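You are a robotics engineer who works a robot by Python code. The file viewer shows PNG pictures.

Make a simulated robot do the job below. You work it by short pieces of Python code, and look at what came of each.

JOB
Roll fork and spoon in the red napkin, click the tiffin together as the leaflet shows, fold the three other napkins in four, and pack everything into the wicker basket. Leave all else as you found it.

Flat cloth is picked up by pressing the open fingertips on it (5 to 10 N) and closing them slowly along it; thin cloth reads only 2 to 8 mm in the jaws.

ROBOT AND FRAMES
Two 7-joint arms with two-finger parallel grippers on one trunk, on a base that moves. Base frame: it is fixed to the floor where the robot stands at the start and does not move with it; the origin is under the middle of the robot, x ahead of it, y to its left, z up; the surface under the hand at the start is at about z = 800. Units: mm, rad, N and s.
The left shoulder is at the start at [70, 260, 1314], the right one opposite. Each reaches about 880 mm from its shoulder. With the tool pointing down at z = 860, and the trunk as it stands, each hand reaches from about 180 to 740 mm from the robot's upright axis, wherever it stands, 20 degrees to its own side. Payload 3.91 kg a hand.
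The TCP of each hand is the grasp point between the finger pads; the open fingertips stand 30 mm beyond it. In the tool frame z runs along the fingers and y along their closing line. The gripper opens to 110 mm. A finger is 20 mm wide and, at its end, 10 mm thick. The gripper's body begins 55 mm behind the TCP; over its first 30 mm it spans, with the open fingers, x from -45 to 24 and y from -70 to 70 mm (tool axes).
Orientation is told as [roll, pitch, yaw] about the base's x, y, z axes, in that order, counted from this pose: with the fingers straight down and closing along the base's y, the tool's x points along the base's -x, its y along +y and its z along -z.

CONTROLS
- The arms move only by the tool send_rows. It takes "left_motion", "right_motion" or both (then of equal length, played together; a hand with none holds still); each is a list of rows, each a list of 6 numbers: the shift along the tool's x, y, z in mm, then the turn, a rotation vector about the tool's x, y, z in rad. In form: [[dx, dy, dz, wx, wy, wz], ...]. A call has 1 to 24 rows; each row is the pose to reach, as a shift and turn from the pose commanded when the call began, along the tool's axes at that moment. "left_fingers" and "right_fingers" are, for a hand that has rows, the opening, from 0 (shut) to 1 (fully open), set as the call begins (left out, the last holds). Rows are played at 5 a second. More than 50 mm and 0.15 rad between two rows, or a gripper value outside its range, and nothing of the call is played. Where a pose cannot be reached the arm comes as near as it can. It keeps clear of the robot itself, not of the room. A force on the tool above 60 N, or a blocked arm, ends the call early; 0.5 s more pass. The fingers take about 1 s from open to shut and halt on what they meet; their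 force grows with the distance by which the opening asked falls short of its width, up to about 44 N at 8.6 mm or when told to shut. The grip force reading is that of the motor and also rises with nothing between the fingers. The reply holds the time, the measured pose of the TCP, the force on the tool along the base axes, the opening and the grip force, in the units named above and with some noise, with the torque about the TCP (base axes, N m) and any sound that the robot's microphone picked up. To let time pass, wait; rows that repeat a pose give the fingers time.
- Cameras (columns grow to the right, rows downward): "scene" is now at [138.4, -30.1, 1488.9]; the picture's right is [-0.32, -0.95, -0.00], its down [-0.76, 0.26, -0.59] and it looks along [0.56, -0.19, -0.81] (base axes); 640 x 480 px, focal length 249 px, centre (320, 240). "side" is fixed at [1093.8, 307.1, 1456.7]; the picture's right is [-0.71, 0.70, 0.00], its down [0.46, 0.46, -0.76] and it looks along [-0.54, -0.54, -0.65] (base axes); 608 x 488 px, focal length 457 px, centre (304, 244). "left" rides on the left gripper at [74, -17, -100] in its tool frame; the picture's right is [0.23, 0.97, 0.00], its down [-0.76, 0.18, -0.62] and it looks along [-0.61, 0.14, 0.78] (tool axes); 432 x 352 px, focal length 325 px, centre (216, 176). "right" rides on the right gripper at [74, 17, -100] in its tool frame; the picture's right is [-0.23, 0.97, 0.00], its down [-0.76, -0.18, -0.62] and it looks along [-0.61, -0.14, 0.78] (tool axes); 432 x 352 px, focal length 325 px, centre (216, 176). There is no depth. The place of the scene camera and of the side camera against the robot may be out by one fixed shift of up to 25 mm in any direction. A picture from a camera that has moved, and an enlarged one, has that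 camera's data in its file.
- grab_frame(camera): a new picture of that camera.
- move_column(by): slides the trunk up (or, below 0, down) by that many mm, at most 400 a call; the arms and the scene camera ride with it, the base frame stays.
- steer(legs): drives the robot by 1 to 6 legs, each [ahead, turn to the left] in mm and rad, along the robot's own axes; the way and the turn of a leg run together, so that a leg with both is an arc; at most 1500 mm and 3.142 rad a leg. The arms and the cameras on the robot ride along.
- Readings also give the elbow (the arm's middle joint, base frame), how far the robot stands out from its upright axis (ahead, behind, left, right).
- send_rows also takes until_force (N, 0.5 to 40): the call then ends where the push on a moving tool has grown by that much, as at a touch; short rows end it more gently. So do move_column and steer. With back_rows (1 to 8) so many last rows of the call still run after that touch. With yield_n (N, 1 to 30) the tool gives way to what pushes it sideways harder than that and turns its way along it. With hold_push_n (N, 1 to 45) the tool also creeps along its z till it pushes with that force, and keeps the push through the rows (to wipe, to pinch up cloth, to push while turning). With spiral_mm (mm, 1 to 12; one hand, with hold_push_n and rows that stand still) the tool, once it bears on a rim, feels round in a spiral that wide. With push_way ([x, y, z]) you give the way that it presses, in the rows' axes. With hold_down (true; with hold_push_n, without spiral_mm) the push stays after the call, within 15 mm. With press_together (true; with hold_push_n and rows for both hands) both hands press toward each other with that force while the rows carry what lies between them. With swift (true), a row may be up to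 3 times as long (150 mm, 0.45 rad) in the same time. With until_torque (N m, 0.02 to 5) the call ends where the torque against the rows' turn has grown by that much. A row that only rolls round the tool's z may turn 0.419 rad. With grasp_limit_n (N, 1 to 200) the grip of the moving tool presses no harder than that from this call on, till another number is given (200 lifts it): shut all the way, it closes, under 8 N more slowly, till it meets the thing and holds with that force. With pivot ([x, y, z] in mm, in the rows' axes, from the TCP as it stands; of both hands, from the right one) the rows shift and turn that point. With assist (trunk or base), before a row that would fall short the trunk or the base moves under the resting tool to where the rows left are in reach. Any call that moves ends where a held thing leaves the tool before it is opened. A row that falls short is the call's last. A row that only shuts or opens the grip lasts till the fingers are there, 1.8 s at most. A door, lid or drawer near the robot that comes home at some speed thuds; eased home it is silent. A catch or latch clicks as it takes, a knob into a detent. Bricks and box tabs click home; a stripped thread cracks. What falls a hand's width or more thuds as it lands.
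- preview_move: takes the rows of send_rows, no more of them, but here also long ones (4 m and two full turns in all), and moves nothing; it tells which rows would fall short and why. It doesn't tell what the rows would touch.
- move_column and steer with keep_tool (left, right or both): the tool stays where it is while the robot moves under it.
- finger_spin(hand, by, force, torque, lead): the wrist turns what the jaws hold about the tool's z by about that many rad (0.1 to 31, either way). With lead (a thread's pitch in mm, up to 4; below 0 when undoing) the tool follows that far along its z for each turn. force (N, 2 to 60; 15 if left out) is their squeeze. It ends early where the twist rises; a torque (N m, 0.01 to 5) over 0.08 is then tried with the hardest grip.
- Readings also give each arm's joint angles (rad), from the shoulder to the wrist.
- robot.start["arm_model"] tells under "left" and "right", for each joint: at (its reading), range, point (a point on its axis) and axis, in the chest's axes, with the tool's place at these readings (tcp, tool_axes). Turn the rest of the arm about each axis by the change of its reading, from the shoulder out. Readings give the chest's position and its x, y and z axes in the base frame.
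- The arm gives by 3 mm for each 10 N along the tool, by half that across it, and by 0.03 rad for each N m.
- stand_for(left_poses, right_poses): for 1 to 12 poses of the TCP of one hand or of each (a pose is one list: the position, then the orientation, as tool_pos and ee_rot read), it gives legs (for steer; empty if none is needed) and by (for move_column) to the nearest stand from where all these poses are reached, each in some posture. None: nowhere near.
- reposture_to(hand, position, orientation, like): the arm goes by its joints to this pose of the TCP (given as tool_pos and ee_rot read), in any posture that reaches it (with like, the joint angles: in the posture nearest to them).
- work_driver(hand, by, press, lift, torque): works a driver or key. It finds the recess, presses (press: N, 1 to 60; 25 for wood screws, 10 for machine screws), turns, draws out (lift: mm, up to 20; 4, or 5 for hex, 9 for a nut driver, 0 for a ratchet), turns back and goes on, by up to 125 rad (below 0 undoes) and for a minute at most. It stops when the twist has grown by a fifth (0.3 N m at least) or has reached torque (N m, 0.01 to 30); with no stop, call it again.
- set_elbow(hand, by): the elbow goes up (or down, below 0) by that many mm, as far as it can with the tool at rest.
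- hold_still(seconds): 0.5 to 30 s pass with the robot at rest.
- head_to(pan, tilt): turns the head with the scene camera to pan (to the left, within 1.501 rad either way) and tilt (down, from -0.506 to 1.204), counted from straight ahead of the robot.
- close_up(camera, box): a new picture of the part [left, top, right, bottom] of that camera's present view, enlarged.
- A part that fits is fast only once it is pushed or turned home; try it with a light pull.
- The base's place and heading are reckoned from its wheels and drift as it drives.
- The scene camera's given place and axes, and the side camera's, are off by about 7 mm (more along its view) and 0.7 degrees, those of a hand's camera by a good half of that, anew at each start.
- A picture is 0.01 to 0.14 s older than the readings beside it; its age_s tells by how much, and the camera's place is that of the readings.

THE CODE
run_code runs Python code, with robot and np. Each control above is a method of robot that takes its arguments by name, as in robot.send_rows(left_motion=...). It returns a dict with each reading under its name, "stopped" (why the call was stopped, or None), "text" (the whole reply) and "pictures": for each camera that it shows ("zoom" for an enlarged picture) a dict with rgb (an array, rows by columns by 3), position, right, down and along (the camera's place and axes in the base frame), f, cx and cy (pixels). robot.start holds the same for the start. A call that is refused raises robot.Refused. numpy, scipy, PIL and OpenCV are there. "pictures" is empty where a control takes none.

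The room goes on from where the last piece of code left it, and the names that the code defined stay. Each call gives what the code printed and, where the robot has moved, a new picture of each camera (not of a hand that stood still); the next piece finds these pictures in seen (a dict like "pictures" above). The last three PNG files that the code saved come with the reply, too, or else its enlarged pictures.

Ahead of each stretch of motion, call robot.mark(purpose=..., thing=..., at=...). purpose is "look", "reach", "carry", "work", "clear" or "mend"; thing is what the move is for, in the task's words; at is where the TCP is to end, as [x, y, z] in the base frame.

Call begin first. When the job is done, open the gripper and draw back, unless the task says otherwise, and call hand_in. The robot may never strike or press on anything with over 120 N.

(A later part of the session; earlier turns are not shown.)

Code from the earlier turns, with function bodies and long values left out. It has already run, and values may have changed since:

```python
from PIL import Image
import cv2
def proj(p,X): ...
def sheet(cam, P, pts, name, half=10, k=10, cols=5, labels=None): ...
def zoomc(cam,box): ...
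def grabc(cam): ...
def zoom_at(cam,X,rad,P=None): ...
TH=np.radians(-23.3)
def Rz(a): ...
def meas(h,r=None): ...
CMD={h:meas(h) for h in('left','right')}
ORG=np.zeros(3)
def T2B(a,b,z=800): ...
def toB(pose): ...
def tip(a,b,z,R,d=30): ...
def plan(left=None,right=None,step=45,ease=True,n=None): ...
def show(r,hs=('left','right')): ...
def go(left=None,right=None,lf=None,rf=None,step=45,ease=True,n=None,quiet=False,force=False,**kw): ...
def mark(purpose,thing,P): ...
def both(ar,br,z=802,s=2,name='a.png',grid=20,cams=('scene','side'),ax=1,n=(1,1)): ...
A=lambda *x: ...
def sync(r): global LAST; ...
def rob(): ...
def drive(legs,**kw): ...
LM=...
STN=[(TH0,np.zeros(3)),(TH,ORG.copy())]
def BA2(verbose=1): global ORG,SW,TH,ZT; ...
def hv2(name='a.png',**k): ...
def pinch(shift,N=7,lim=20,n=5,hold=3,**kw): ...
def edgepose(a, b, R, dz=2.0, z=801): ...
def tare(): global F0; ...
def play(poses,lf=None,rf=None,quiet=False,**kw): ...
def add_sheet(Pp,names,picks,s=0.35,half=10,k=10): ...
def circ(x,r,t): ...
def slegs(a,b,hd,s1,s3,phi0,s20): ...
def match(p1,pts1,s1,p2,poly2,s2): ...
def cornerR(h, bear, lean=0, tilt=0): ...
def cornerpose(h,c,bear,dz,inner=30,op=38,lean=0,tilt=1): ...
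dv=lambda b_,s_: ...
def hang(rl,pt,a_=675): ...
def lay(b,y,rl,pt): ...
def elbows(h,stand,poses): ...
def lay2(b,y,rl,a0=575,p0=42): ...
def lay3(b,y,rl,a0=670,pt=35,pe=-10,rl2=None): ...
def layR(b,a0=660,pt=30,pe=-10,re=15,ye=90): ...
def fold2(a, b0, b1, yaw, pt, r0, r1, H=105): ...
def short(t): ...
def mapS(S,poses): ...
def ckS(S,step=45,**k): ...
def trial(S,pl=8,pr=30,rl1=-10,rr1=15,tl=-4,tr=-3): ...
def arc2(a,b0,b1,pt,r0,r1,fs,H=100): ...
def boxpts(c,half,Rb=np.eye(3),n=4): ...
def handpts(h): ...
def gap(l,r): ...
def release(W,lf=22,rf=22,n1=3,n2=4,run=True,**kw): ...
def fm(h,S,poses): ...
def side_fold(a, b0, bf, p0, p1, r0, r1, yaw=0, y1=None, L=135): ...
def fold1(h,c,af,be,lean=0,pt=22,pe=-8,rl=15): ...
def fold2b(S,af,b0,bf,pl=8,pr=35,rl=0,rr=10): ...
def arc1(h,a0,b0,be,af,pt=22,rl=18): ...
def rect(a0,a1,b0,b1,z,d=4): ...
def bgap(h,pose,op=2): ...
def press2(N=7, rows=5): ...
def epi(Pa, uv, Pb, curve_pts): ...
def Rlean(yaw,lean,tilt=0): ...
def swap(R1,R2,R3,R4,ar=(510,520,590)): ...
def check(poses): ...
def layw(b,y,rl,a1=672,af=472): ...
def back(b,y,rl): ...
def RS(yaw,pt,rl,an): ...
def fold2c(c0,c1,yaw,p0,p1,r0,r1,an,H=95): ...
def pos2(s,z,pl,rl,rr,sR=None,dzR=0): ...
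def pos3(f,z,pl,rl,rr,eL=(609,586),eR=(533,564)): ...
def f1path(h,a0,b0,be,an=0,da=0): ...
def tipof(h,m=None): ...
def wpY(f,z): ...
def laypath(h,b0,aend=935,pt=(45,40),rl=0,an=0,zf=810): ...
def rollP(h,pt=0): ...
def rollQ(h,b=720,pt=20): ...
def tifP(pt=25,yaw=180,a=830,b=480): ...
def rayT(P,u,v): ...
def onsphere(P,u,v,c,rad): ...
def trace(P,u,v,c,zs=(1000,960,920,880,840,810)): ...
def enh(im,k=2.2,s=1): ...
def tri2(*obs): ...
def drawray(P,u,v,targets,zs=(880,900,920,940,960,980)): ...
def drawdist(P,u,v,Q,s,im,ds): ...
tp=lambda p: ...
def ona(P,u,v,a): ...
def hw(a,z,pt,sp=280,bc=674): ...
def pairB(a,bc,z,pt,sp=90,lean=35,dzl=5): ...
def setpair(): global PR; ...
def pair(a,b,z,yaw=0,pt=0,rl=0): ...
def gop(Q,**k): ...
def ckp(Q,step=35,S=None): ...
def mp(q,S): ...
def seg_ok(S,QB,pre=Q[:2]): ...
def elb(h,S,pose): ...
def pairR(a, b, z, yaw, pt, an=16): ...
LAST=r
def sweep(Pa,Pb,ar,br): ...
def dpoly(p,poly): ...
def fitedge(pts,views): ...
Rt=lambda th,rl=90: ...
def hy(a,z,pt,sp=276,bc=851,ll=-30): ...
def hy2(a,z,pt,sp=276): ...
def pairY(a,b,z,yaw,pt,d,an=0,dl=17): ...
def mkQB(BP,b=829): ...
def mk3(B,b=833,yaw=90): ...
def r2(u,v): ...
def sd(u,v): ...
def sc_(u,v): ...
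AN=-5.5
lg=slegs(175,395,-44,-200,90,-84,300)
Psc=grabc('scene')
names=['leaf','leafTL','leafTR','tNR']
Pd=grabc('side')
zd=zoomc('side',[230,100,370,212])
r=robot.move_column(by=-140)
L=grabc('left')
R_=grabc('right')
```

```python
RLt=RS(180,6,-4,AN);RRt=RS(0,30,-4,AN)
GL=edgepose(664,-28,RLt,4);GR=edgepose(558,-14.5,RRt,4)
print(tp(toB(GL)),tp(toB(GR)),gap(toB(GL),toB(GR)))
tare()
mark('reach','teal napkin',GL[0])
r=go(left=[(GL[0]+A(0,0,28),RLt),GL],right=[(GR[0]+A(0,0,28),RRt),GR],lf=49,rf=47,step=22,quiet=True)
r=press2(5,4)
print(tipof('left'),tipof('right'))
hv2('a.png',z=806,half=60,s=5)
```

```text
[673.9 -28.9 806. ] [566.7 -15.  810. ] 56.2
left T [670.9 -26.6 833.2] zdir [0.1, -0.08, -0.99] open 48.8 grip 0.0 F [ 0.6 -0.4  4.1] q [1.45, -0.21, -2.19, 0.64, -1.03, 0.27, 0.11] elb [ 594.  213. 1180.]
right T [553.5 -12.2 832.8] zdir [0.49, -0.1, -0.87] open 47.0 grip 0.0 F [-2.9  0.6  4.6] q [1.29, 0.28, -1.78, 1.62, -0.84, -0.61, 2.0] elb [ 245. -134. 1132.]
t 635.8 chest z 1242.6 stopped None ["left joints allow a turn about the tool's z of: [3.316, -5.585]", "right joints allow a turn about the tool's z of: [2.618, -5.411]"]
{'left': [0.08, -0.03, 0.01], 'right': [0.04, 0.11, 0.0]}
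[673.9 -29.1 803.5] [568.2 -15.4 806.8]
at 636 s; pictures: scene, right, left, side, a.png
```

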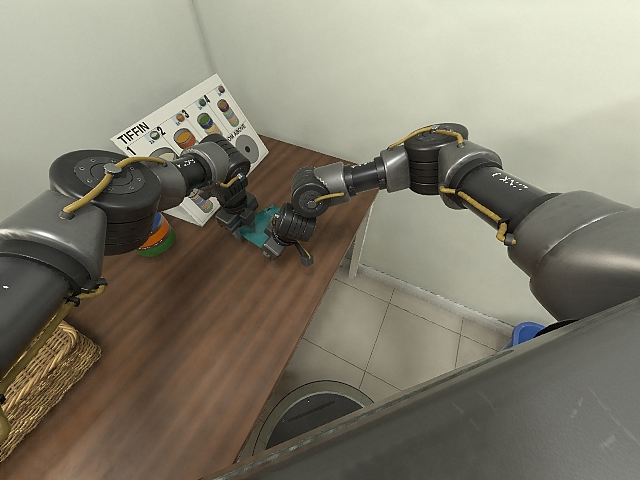

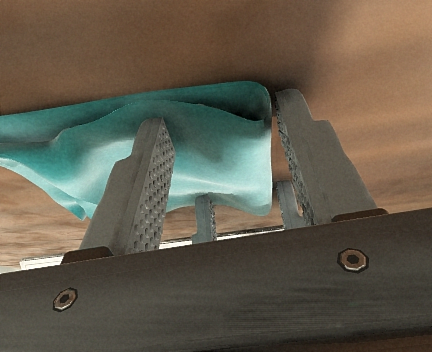

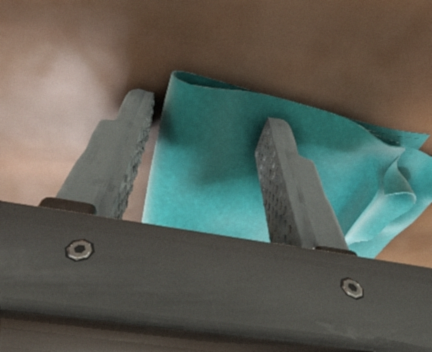

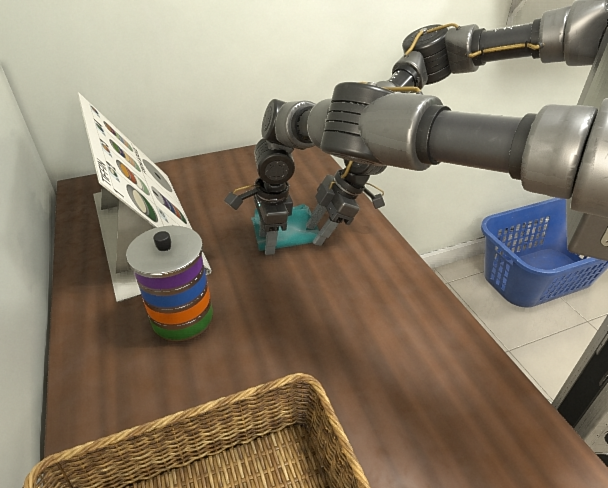

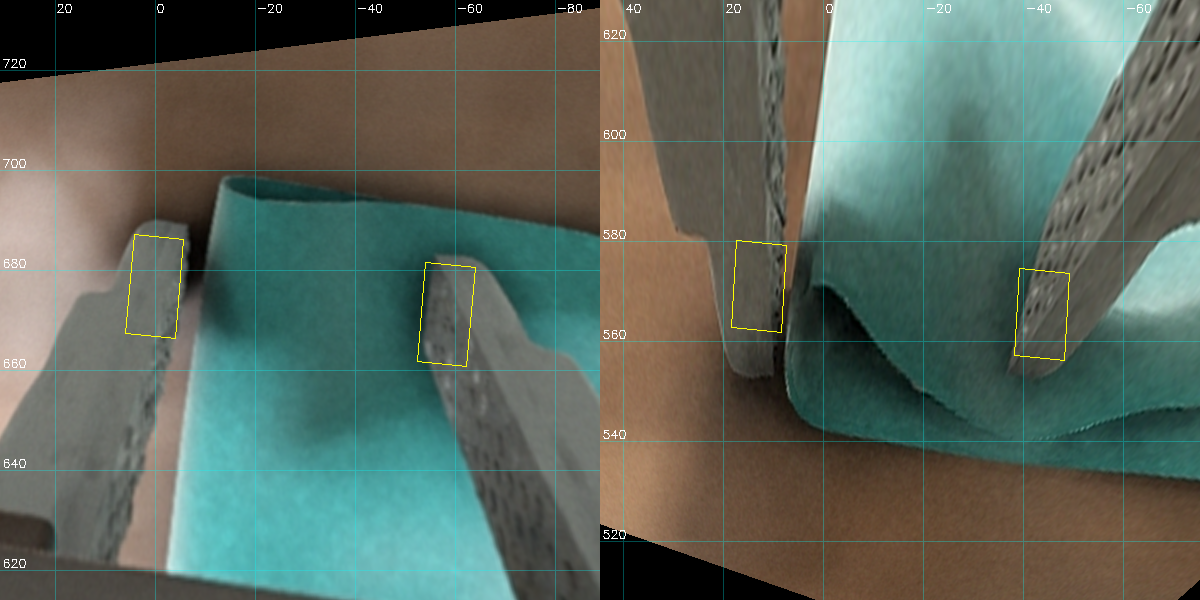

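```python
mark('work','teal napkin',(669,-47,833))
r=pinch({'left':(-2,-21),'right':(-2,-20)},N=5,lim=22,n=8,hold=3)
z1=zoomc('left',[110,20,330,200]);z2=zoomc('right',[110,20,330,200])
Image.fromarray(np.hstack([enh(z1['rgb'],1.6,2),enh(z2['rgb'],1.6,2)])).save('b.png')
zd=zoom_at('side',T2B(620,-60,815),95);Image.fromarray(enh(zd['rgb'],1.6,2)).save('a.png')
```

```text
left T [668.5 -48.1 833.3] zdir [0.1, -0.08, -0.99] open 11.8 grip 20.6 F [-0.7  1.4  4.5] q [1.38, -0.36, -2.46, 0.33, -0.96, 0.57, 0.13] elb [ 542.  194. 1154.]
right T [553.5 -33.  832.8] zdir [0.5, -0.11, -0.86] open 2.8 grip 42.0 F [-0.   0.8  5.9] q [1.29, 0.31, -1.77, 1.59, -0.81, -0.59, 1.94] elb [ 235. -141. 1133.]
t 638.7 chest z 1242.5 stopped None ["left joints allow a turn about the tool's z of: [3.316, -2.793]", "right joints allow a turn about the tool's z of: [2.618, -5.411]"]
at 639 s; pictures: scene, right, left, side, b.png, a.png
```

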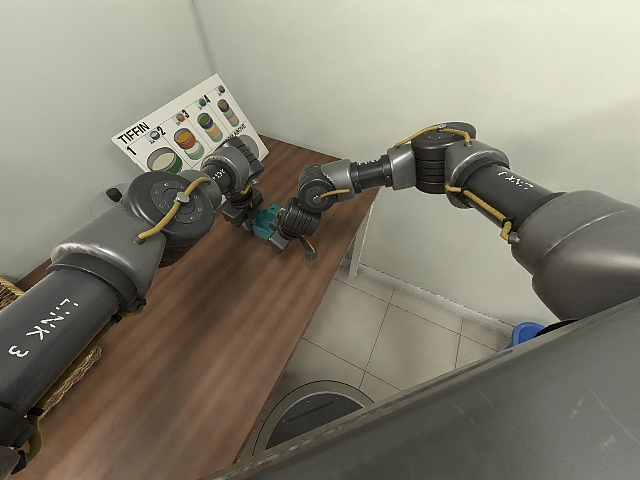

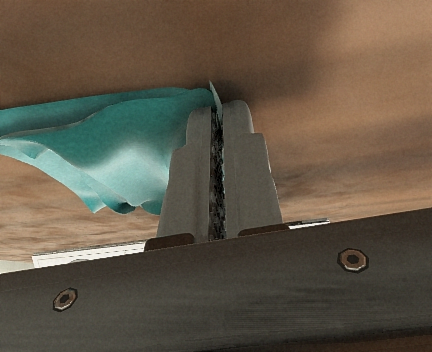

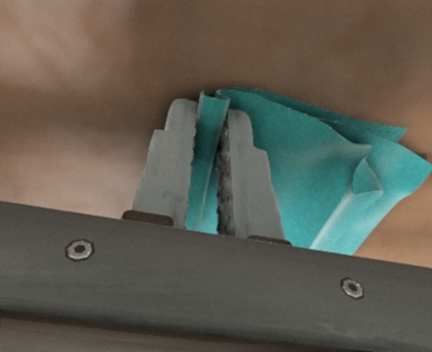

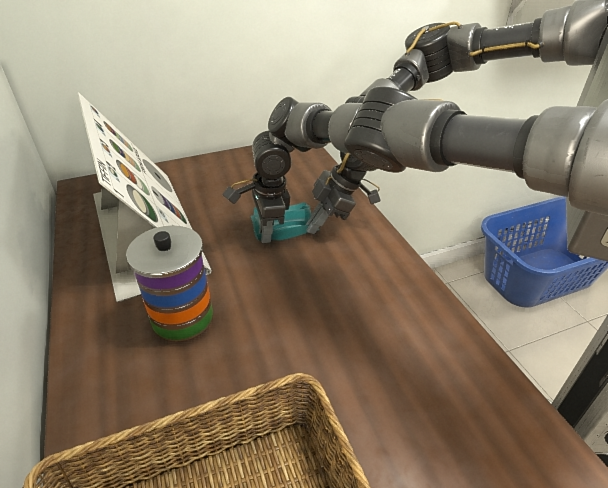

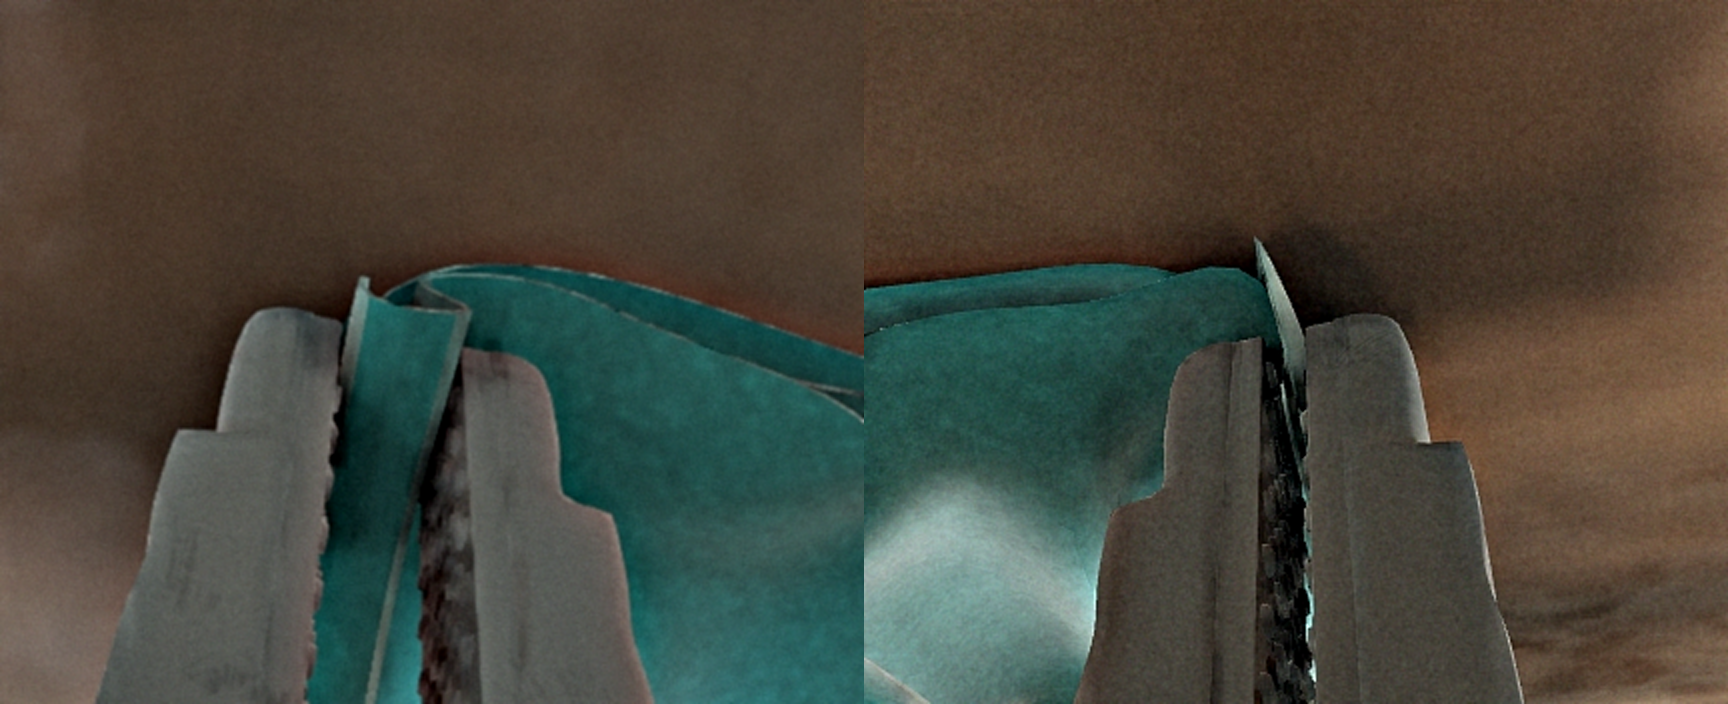

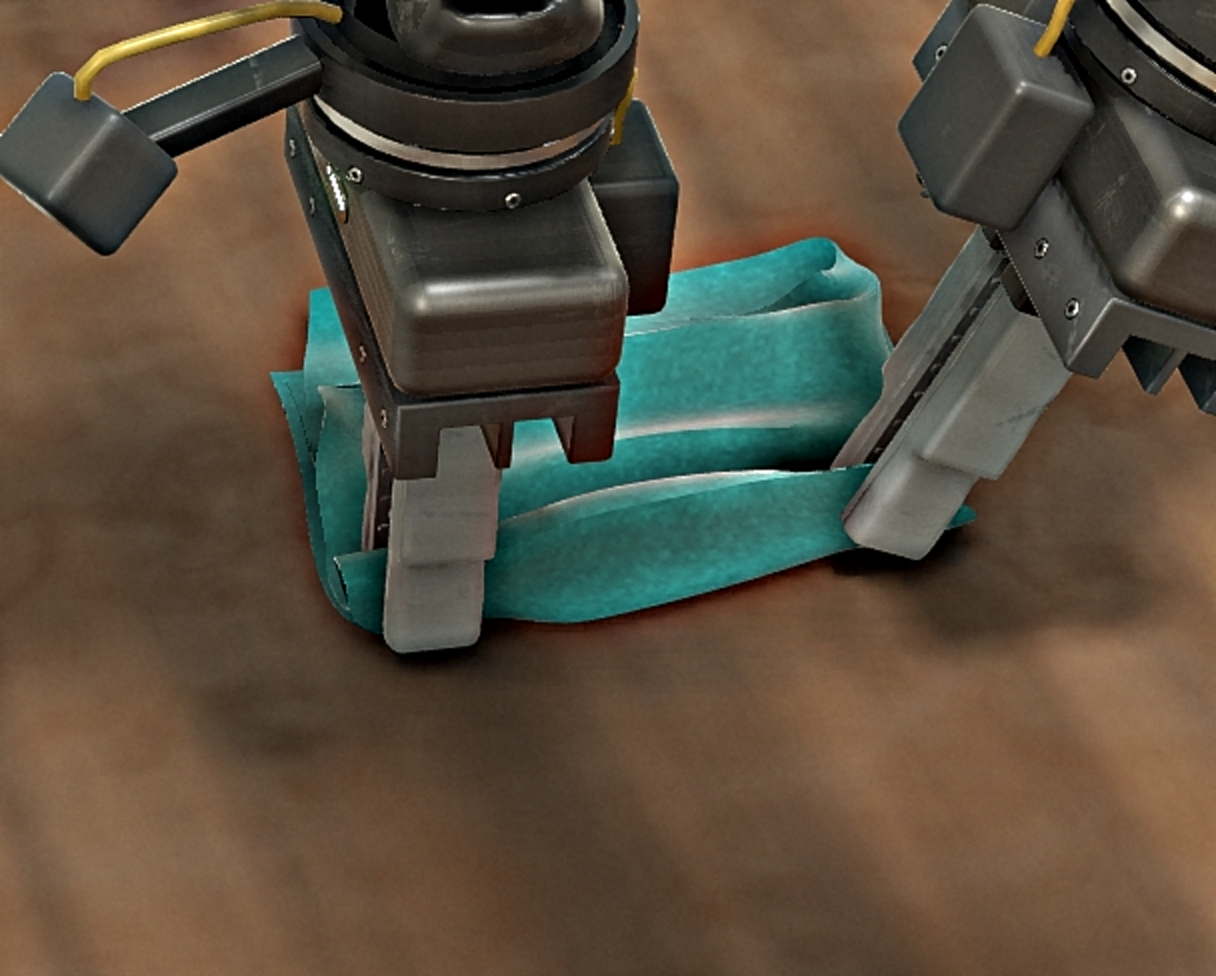

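```python
for h,R in(('left',RLt),('right',RRt)): CMD[h]=(meas(h)[0]-A(0,0,1),Rz(TH)@R)
r=play({'left':[CMD['left']]*2},lf=0,grasp_limit_n=200)
z1=zoomc('left',[110,20,330,200])
Image.fromarray(enh(z1['rgb'],1.6,2)).save('b.png')
```

```text
left T [668.1 -48.1 833.4] zdir [0.1, -0.09, -0.99] open 10.0 grip 44.0 F [-0.8 -0.3  6.5] q [1.38, -0.36, -2.44, 0.33, -0.97, 0.55, 0.11] elb [ 542.  194. 1155.]
t 639.8 chest z 1242.5 stopped None ["left joints allow a turn about the tool's z of: [3.316, -2.793]"]
at 640 s; pictures: scene, side, b.png
```

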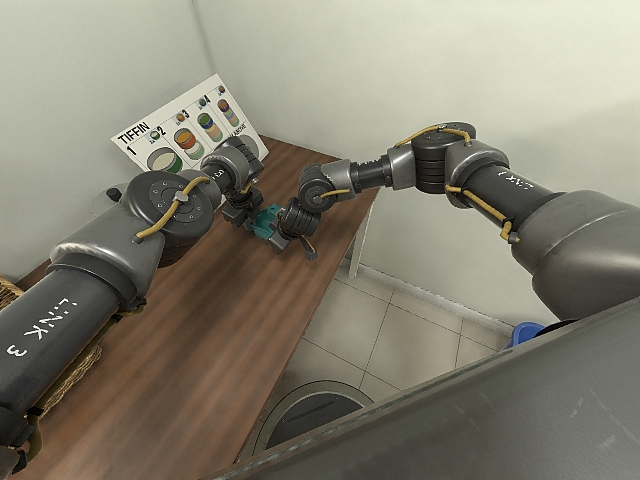

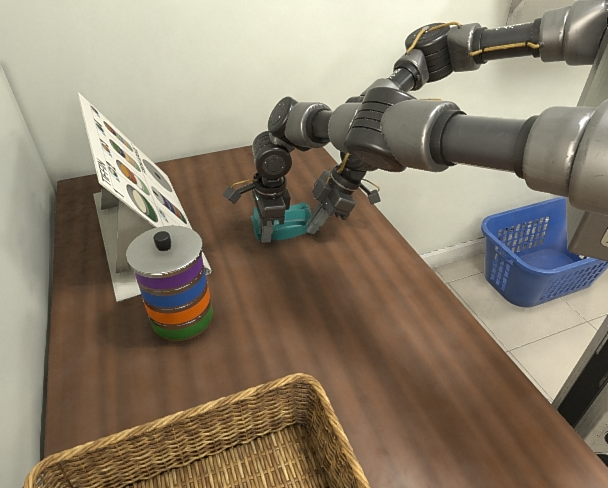

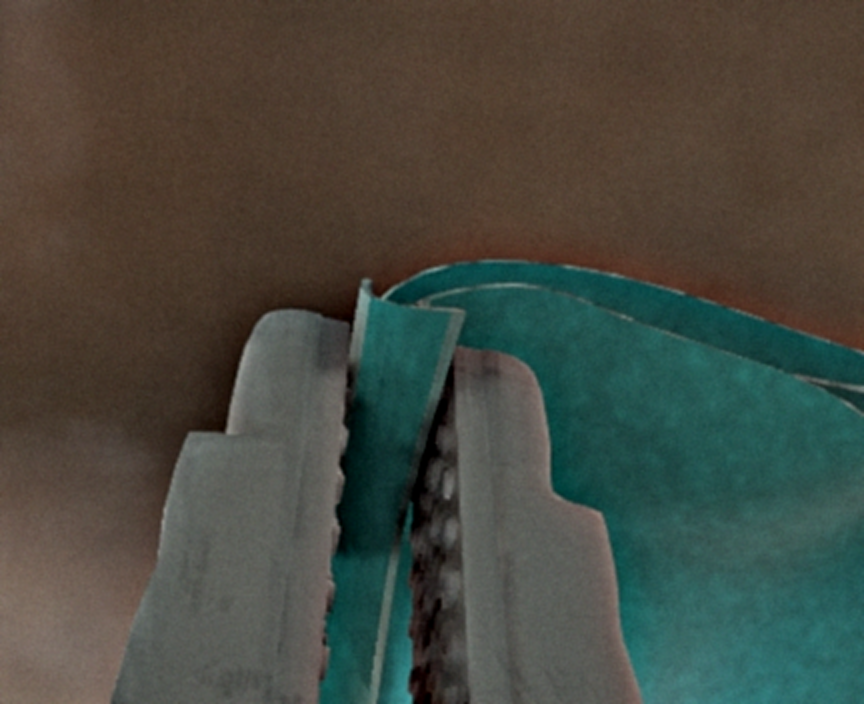

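```python
mark('mend','teal napkin',(668,-48,833))
CMD['left']=(meas('left')[0]-A(0,0,1.5),Rz(TH)@RLt)
r=play({'left':[CMD['left']]*2},lf=32)
z1=zoomc('left',[110,20,330,200])
Image.fromarray(enh(z1['rgb'],1.6,2)).save('b.png')
zd=zoom_at('side',T2B(670,-45,815),45);Image.fromarray(enh(zd['rgb'],1.6,2)).save('a.png')
```

```text
left T [668.3 -48.9 834. ] zdir [0.1, -0.09, -0.99] open 32.4 grip 0.0 F [0.  0.2 0.1] q [1.39, -0.36, -2.43, 0.33, -0.97, 0.55, 0.11] elb [ 543.  195. 1155.]
t 641.9 chest z 1242.5 stopped None ["left joints allow a turn about the tool's z of: [3.316, -2.793]"]
at 642 s; pictures: scene, left, side, b.png, a.png
```

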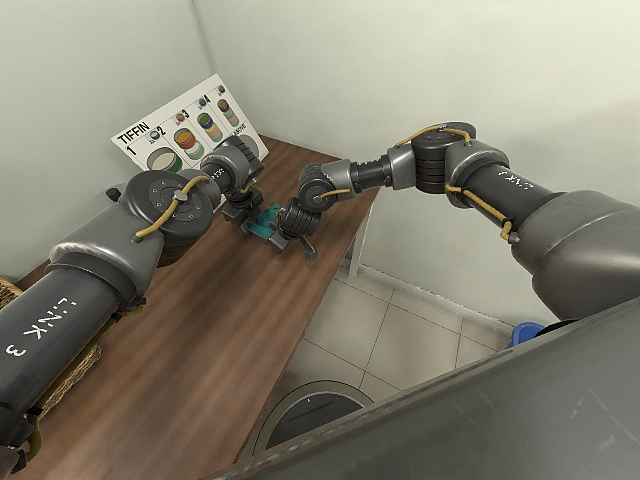

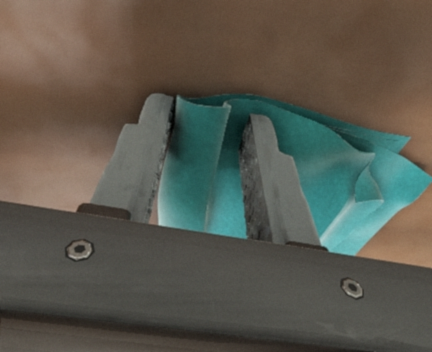

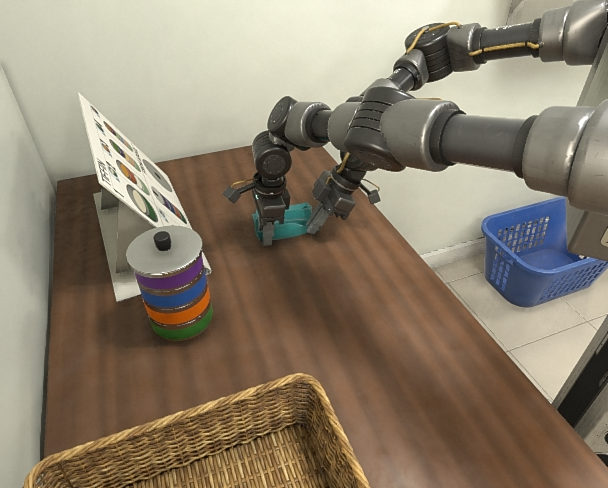

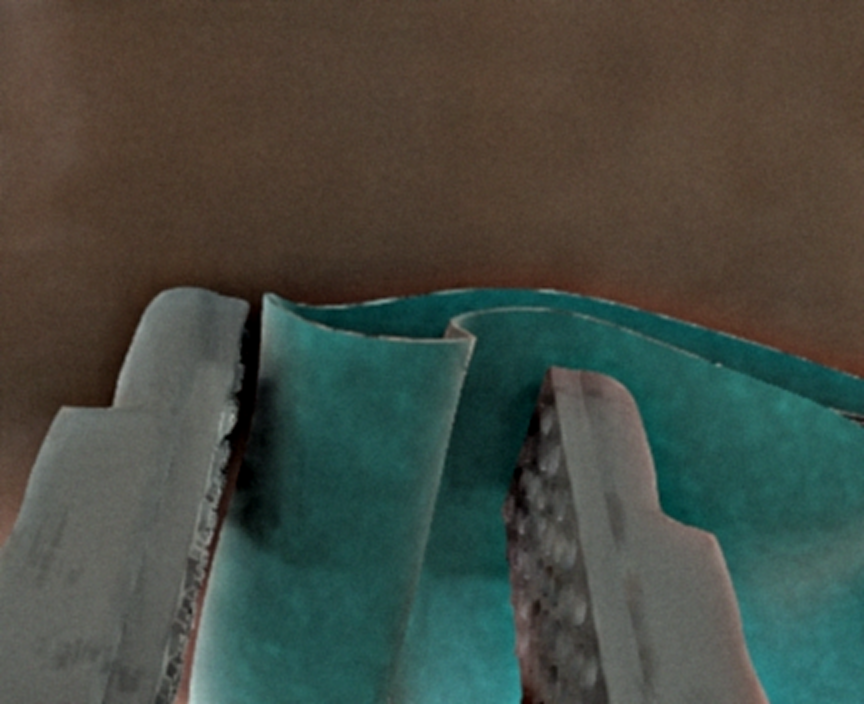

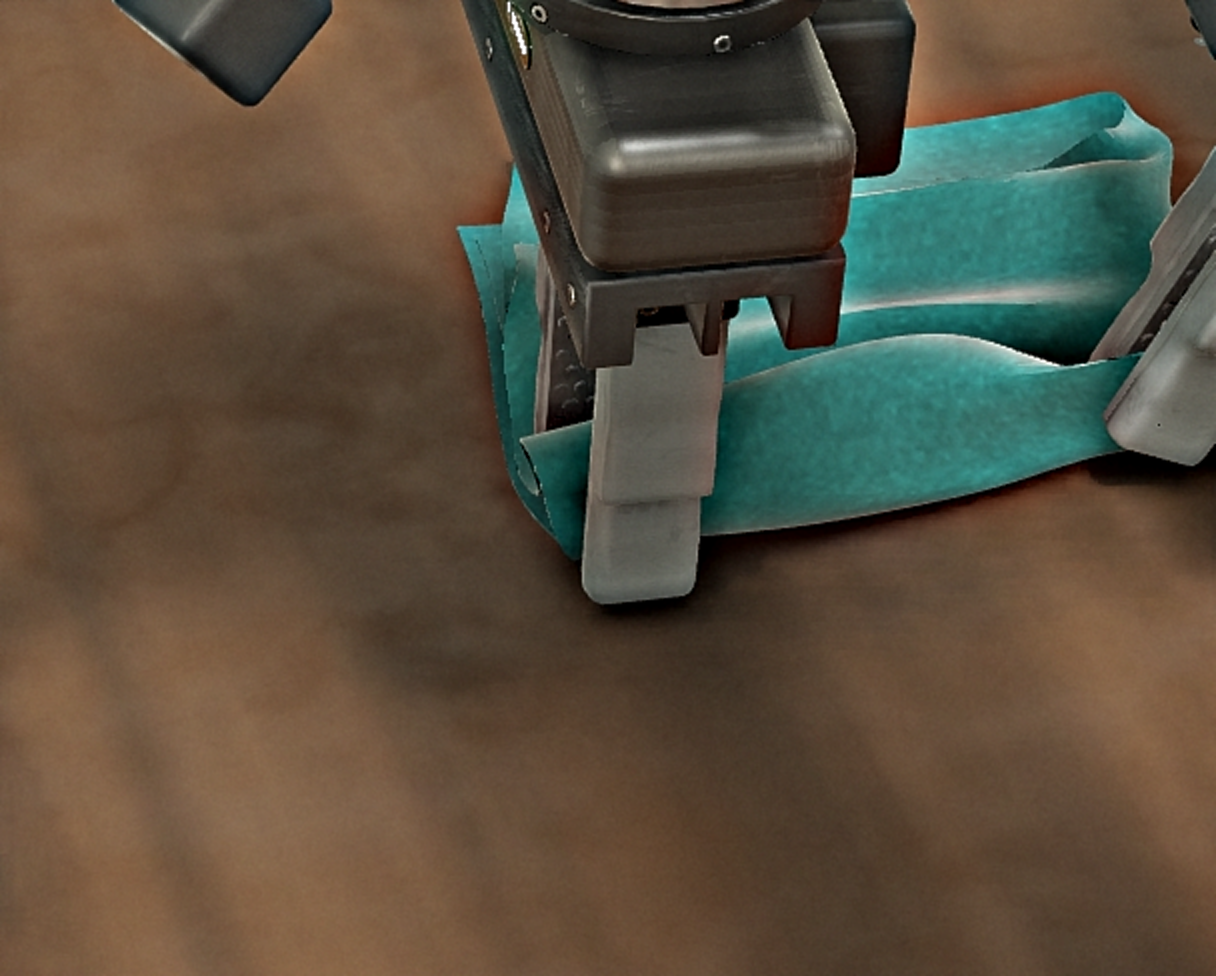

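```python
tl=tipof('left');print(tl)
mark('work','teal napkin',(667,-55,836))
ps=plan(left=[tip(tl[0]-0.7,tl[1]-7,tl[2]+2,RLt)],n=3);ps['left']+=[ps['left'][-1]]*2
t=short(check(ps));print(t)
r=play(ps,lf=0,grasp_limit_n=22)
z1=zoomc('left',[110,20,330,200])
Image.fromarray(enh(z1['rgb'],1.6,2)).save('b.png')
zd=zoom_at('side',T2B(670,-45,815),45);Image.fromarray(enh(zd['rgb'],1.6,2)).save('a.png')
```

```text
[671.2 -51.5 804.3]
OK
OFF left [ 0.5  3.5 -2.4]
left T [666.5 -52.8 833.6] zdir [0.09, -0.08, -0.99] open 12.0 grip 15.4 F [0.1 0.  1.2] q [1.4, -0.37, -2.56, 0.36, -0.89, 0.64, 0.23] elb [ 540.  194. 1157.]
t 643.4 chest z 1242.2 stopped None ["left joints allow a turn about the tool's z of: [0.0, 0.0]"]
at 643 s; pictures: scene, left, side, b.png, a.png
```

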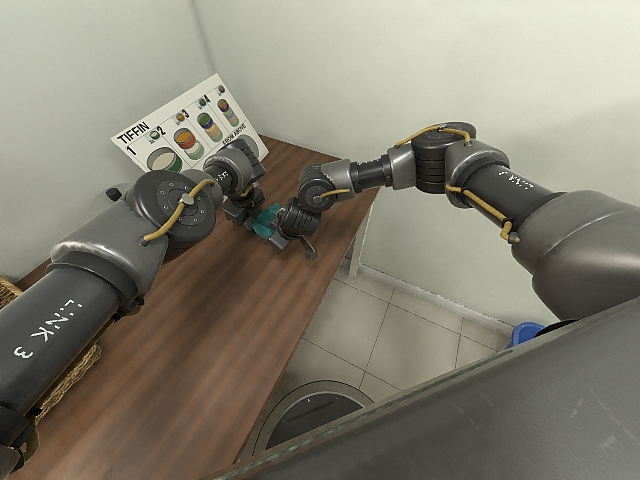

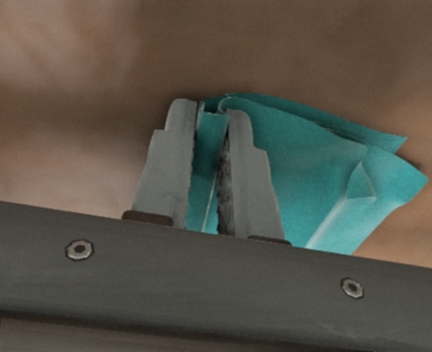

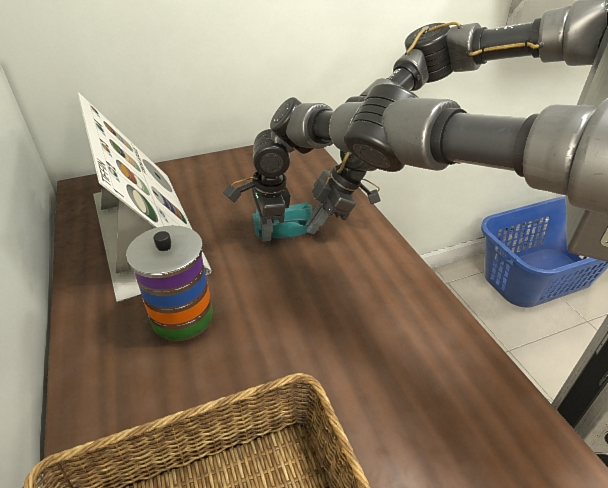

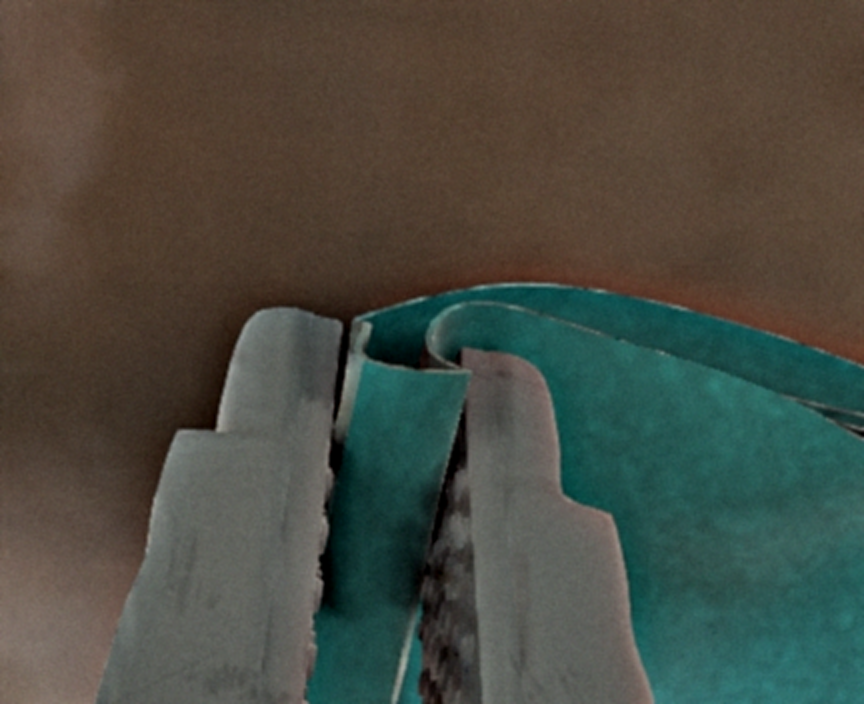

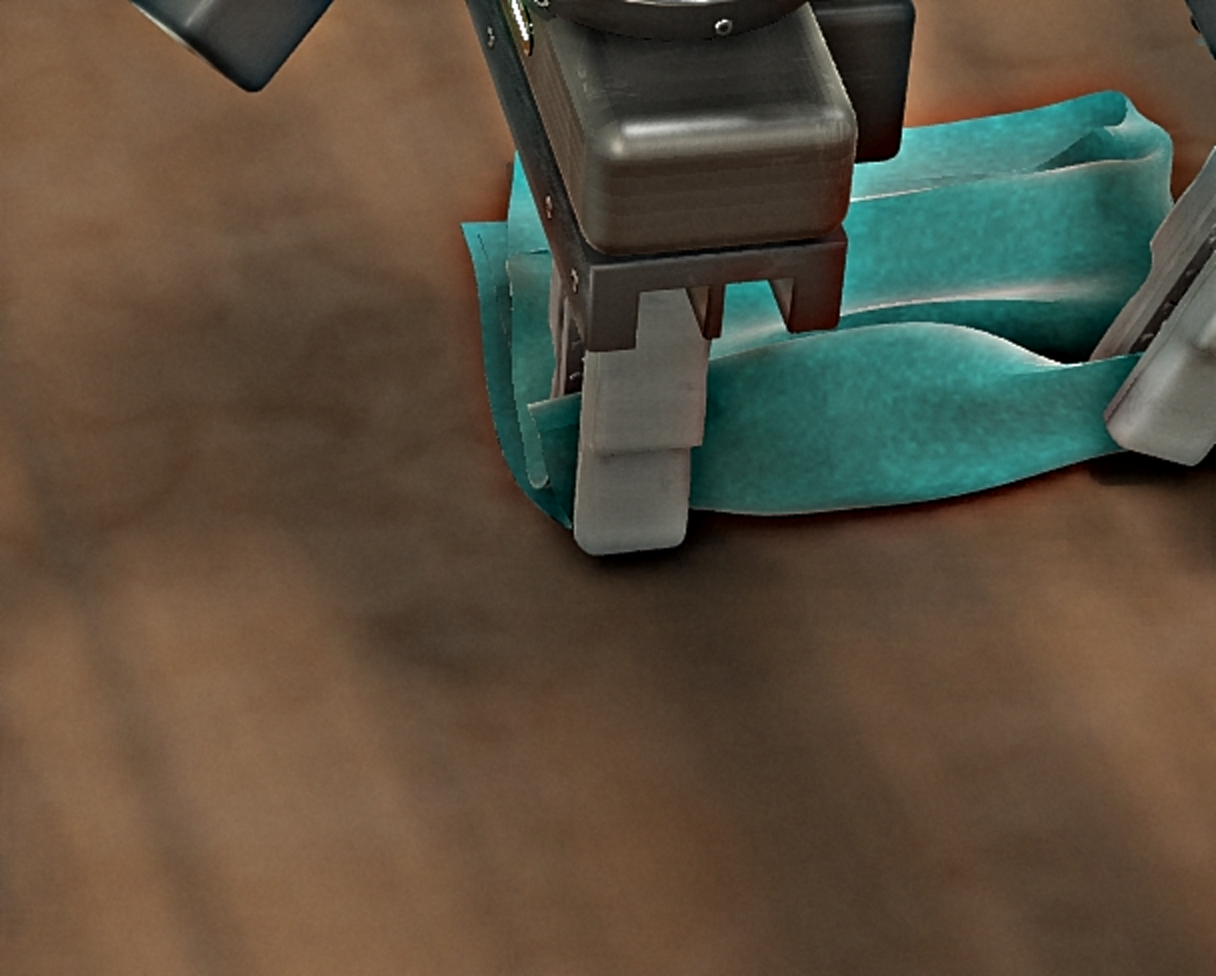

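```python
RLt=RS(180,7,-7,-9)
W=[tip(664,-51,805.5,RLt),tip(648,-48,805.5,RLt)]
print(gap(toB(W[1]),CMD['right']),short(check(plan(left=W+[tip(674,-53,805.5,RLt)],step=8))))
mark('mend','teal napkin',W[1][0])
r=release({'left':W},lf=32,n1=2,n2=2)
r=play({'left':[CMD['left']]*2},lf=0,grasp_limit_n=3)
z1=zoomc('left',[110,0,330,180])
Image.fromarray(enh(z1['rgb'],1.6,2)).save('b.png')
zd=zoom_at('side',T2B(640,-45,815),45);Image.fromarray(enh(zd['rgb'],1.6,2)).save('a.png')
show(r)
```

```text
26.9 OK
OK 
left T [647.3 -45.7 833.9] zdir [0.1, -0.14, -0.99] open 31.8 grip 0.2 F [-0.3  0.1  0.5] q [1.46, -0.22, -2.21, 0.71, -0.96, 0.24, 0.15] elb [ 589.  210. 1185.]
t 645.2 chest z 1242.1 stopped None ["left joints allow a turn about the tool's z of: [3.491, -5.236]"]
left T [646.8 -46.1 833.5] zdir [0.11, -0.14, -0.98] open 12.4 grip 6.7 F [-0.3 -0.3  1.1] q [1.46, -0.22, -2.21, 0.71, -0.96, 0.23, 0.15] elb [ 590.  210. 1185.]
t 647.3 chest z 1242.1 stopped None ["left joints allow a turn about the tool's z of: [3.491, -5.236]"]
left T [646.8 -46.1 833.5] zdir [0.11, -0.14, -0.98] open 12.4 grip 6.7 F [-0.3 -0.3  1.1] q [1.46, -0.22, -2.21, 0.71, -0.96, 0.23, 0.15] elb [ 590.  210. 1185.]
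right T [553.4 -33.  832.8] zdir [0.5, -0.11, -0.86] open 3.0 grip 23.4 F [-0.3  1.2  6.6] q [1.29, 0.31, -1.77, 1.6, -0.81, -0.59, 1.94] elb [ 235. -141. 1133.]
t 647.3 chest z 1242.1 stopped None ["left joints allow a turn about the tool's z of: [3.491, -5.236]"]
at 647 s; pictures: scene, left, side, b.png, a.png
```

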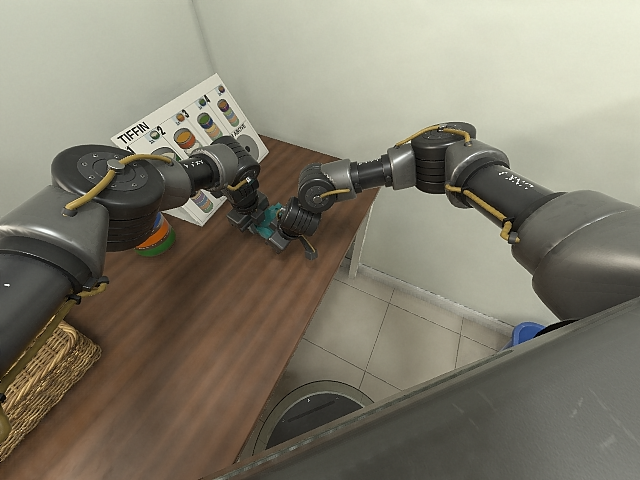

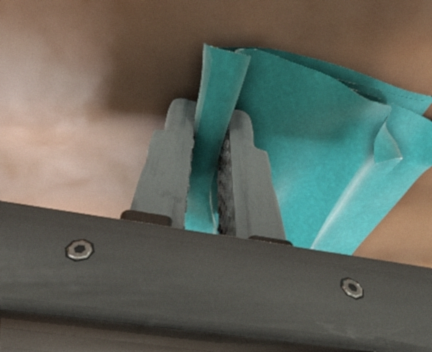

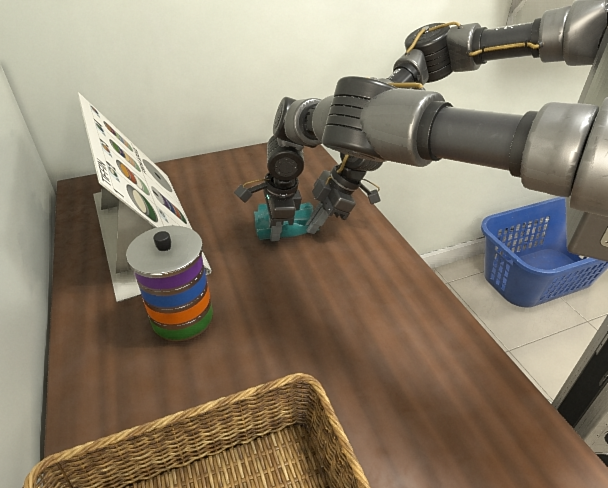

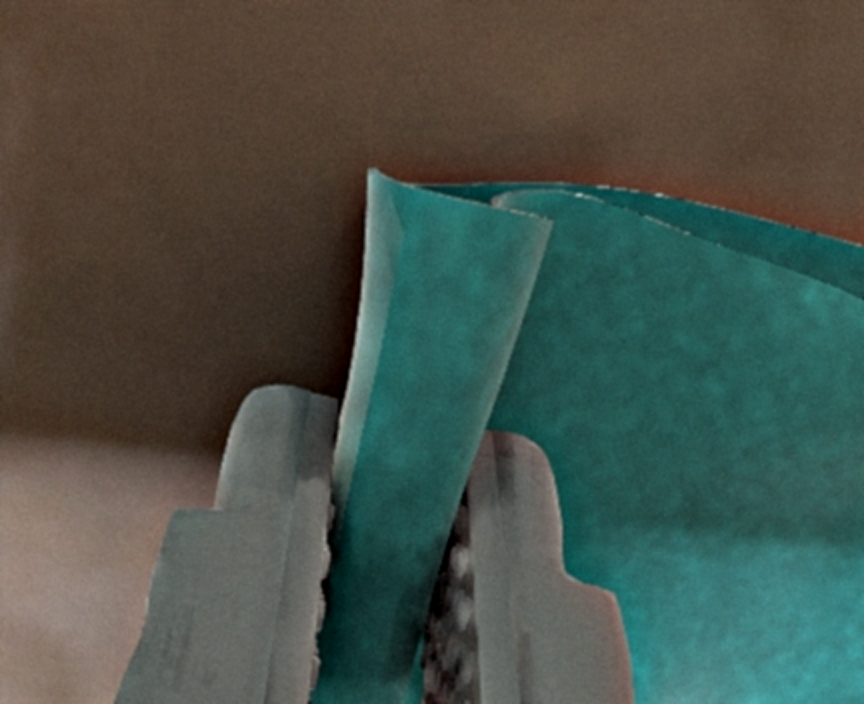

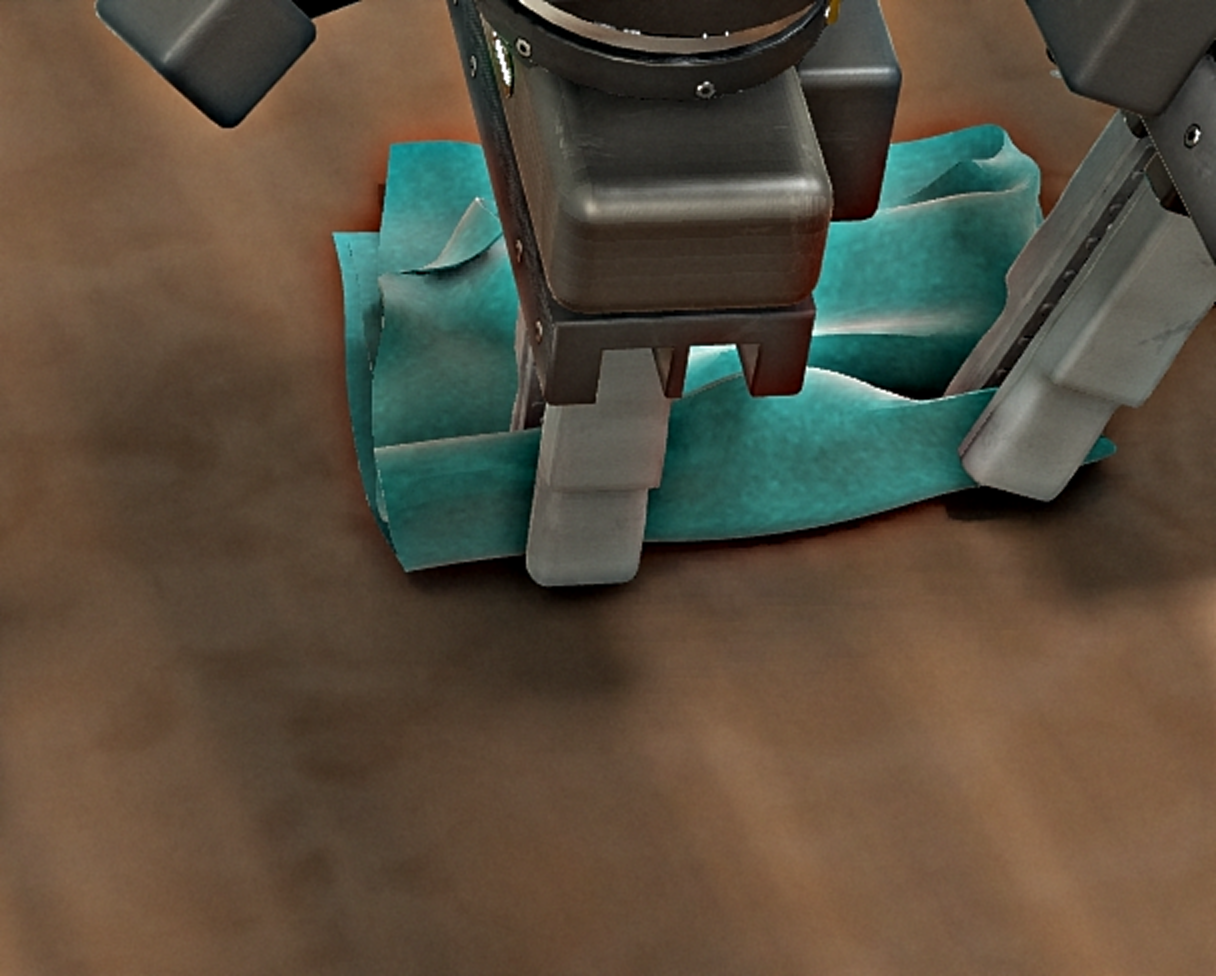

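```python
tl=tipof('left');print(tl)
mark('mend','teal napkin',(660,-48,835))
r=go(left=[tip(tl[0]+11,tl[1]-1.7,tl[2]+1.5,RLt)],n=5,until_force=14);show(r,['right'])
z1=zoomc('left',[110,0,330,180])
Image.fromarray(enh(z1['rgb'],1.6,2)).save('b.png')
```

```text
[650.  -50.2 804. ]
left T [657.5 -48.  834.8] zdir [0.1, -0.14, -0.99] open 11.6 grip 10.4 F [-3.6  0.8  0.1] q [1.46, -0.23, -2.23, 0.65, -0.96, 0.28, 0.12] elb [ 585.  208. 1182.]
t 649.0 chest z 1242.1 stopped None ["left joints allow a turn about the tool's z of: [3.316, -5.236]"]
right T [555.  -33.5 832.8] zdir [0.5, -0.11, -0.86] open 3.0 grip 23.4 F [2.9 0.2 6.4] q [1.29, 0.31, -1.77, 1.59, -0.8, -0.59, 1.94] elb [ 235. -141. 1133.]
t 649.0 chest z 1242.1 stopped None ["left joints allow a turn about the tool's z of: [3.316, -5.236]"]
at 649 s; pictures: scene, left, side, b.png
```

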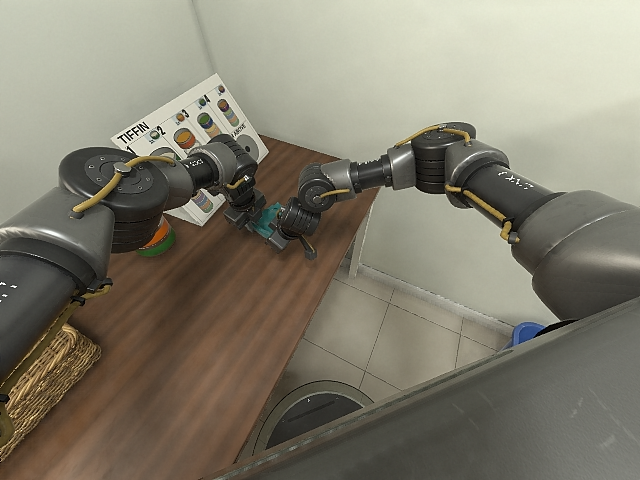

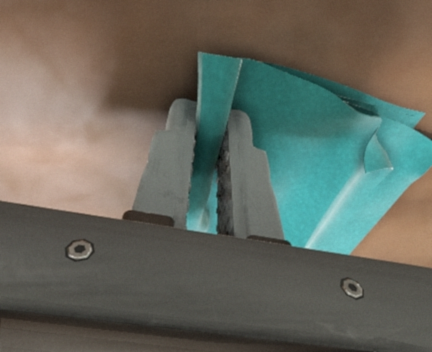

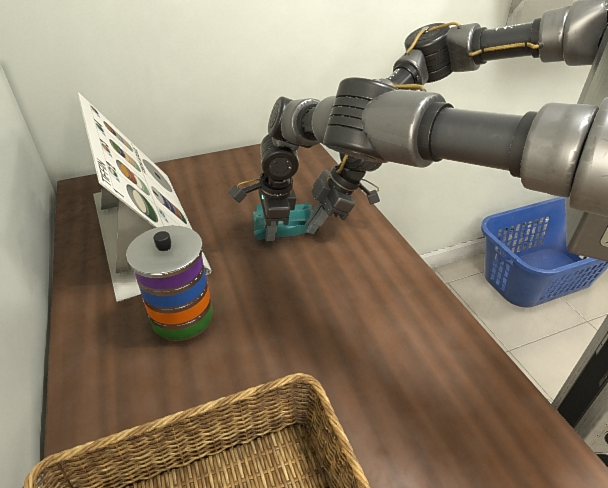

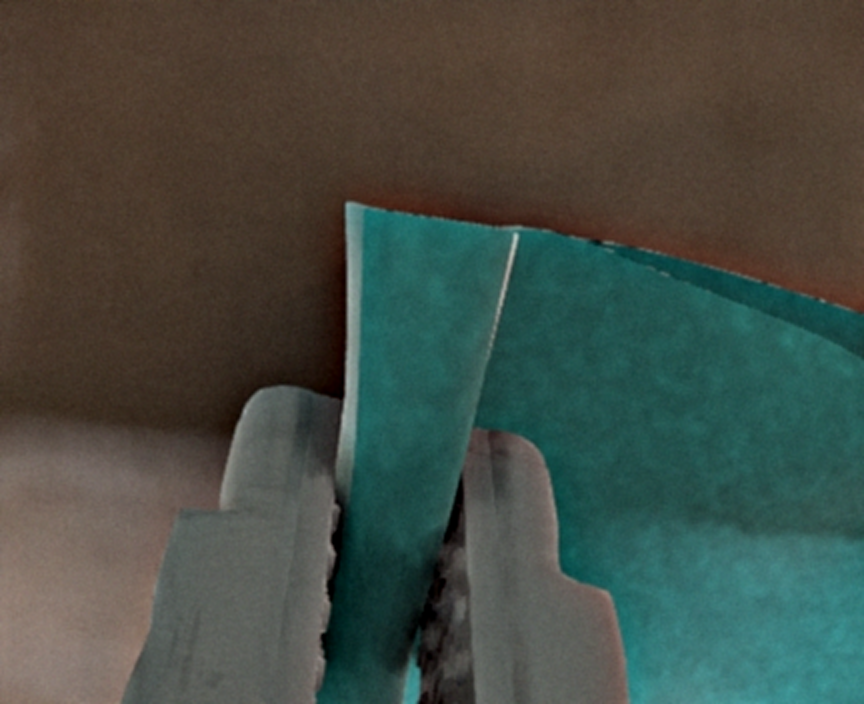

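```python
tl=tipof('left');print(tl)
r=go(left=[tip(tl[0]+10,tl[1]-1.6,tl[2]+0.3,RLt)],n=5,until_force=12);show(r,['right'])
z1=zoomc('left',[110,0,330,180])
Image.fromarray(enh(z1['rgb'],1.6,2)).save('b.png')
zd=zoom_at('side',T2B(640,-45,815),45);Image.fromarray(enh(zd['rgb'],1.6,2)).save('a.png')
```

```text
[660.5 -52.1 805.2]
left T [666.2 -49.9 835.2] zdir [0.09, -0.14, -0.99] open 7.4 grip 4.3 F [-6.9  1.3  1.6] q [1.44, -0.25, -2.26, 0.57, -0.95, 0.34, 0.09] elb [ 579.  206. 1177.]
t 650.5 chest z 1242.1 stopped None ["left joints allow a turn about the tool's z of: [3.316, -3.316]"]
right T [555.7 -33.6 832.8] zdir [0.5, -0.11, -0.86] open 3.0 grip 23.3 F [ 5.8 -0.   5.2] q [1.29, 0.31, -1.77, 1.59, -0.8, -0.59, 1.93] elb [ 235. -141. 1132.]
t 650.5 chest z 1242.1 stopped None ["left joints allow a turn about the tool's z of: [3.316, -3.316]"]
at 650 s; pictures: scene, left, side, b.png, a.png
```

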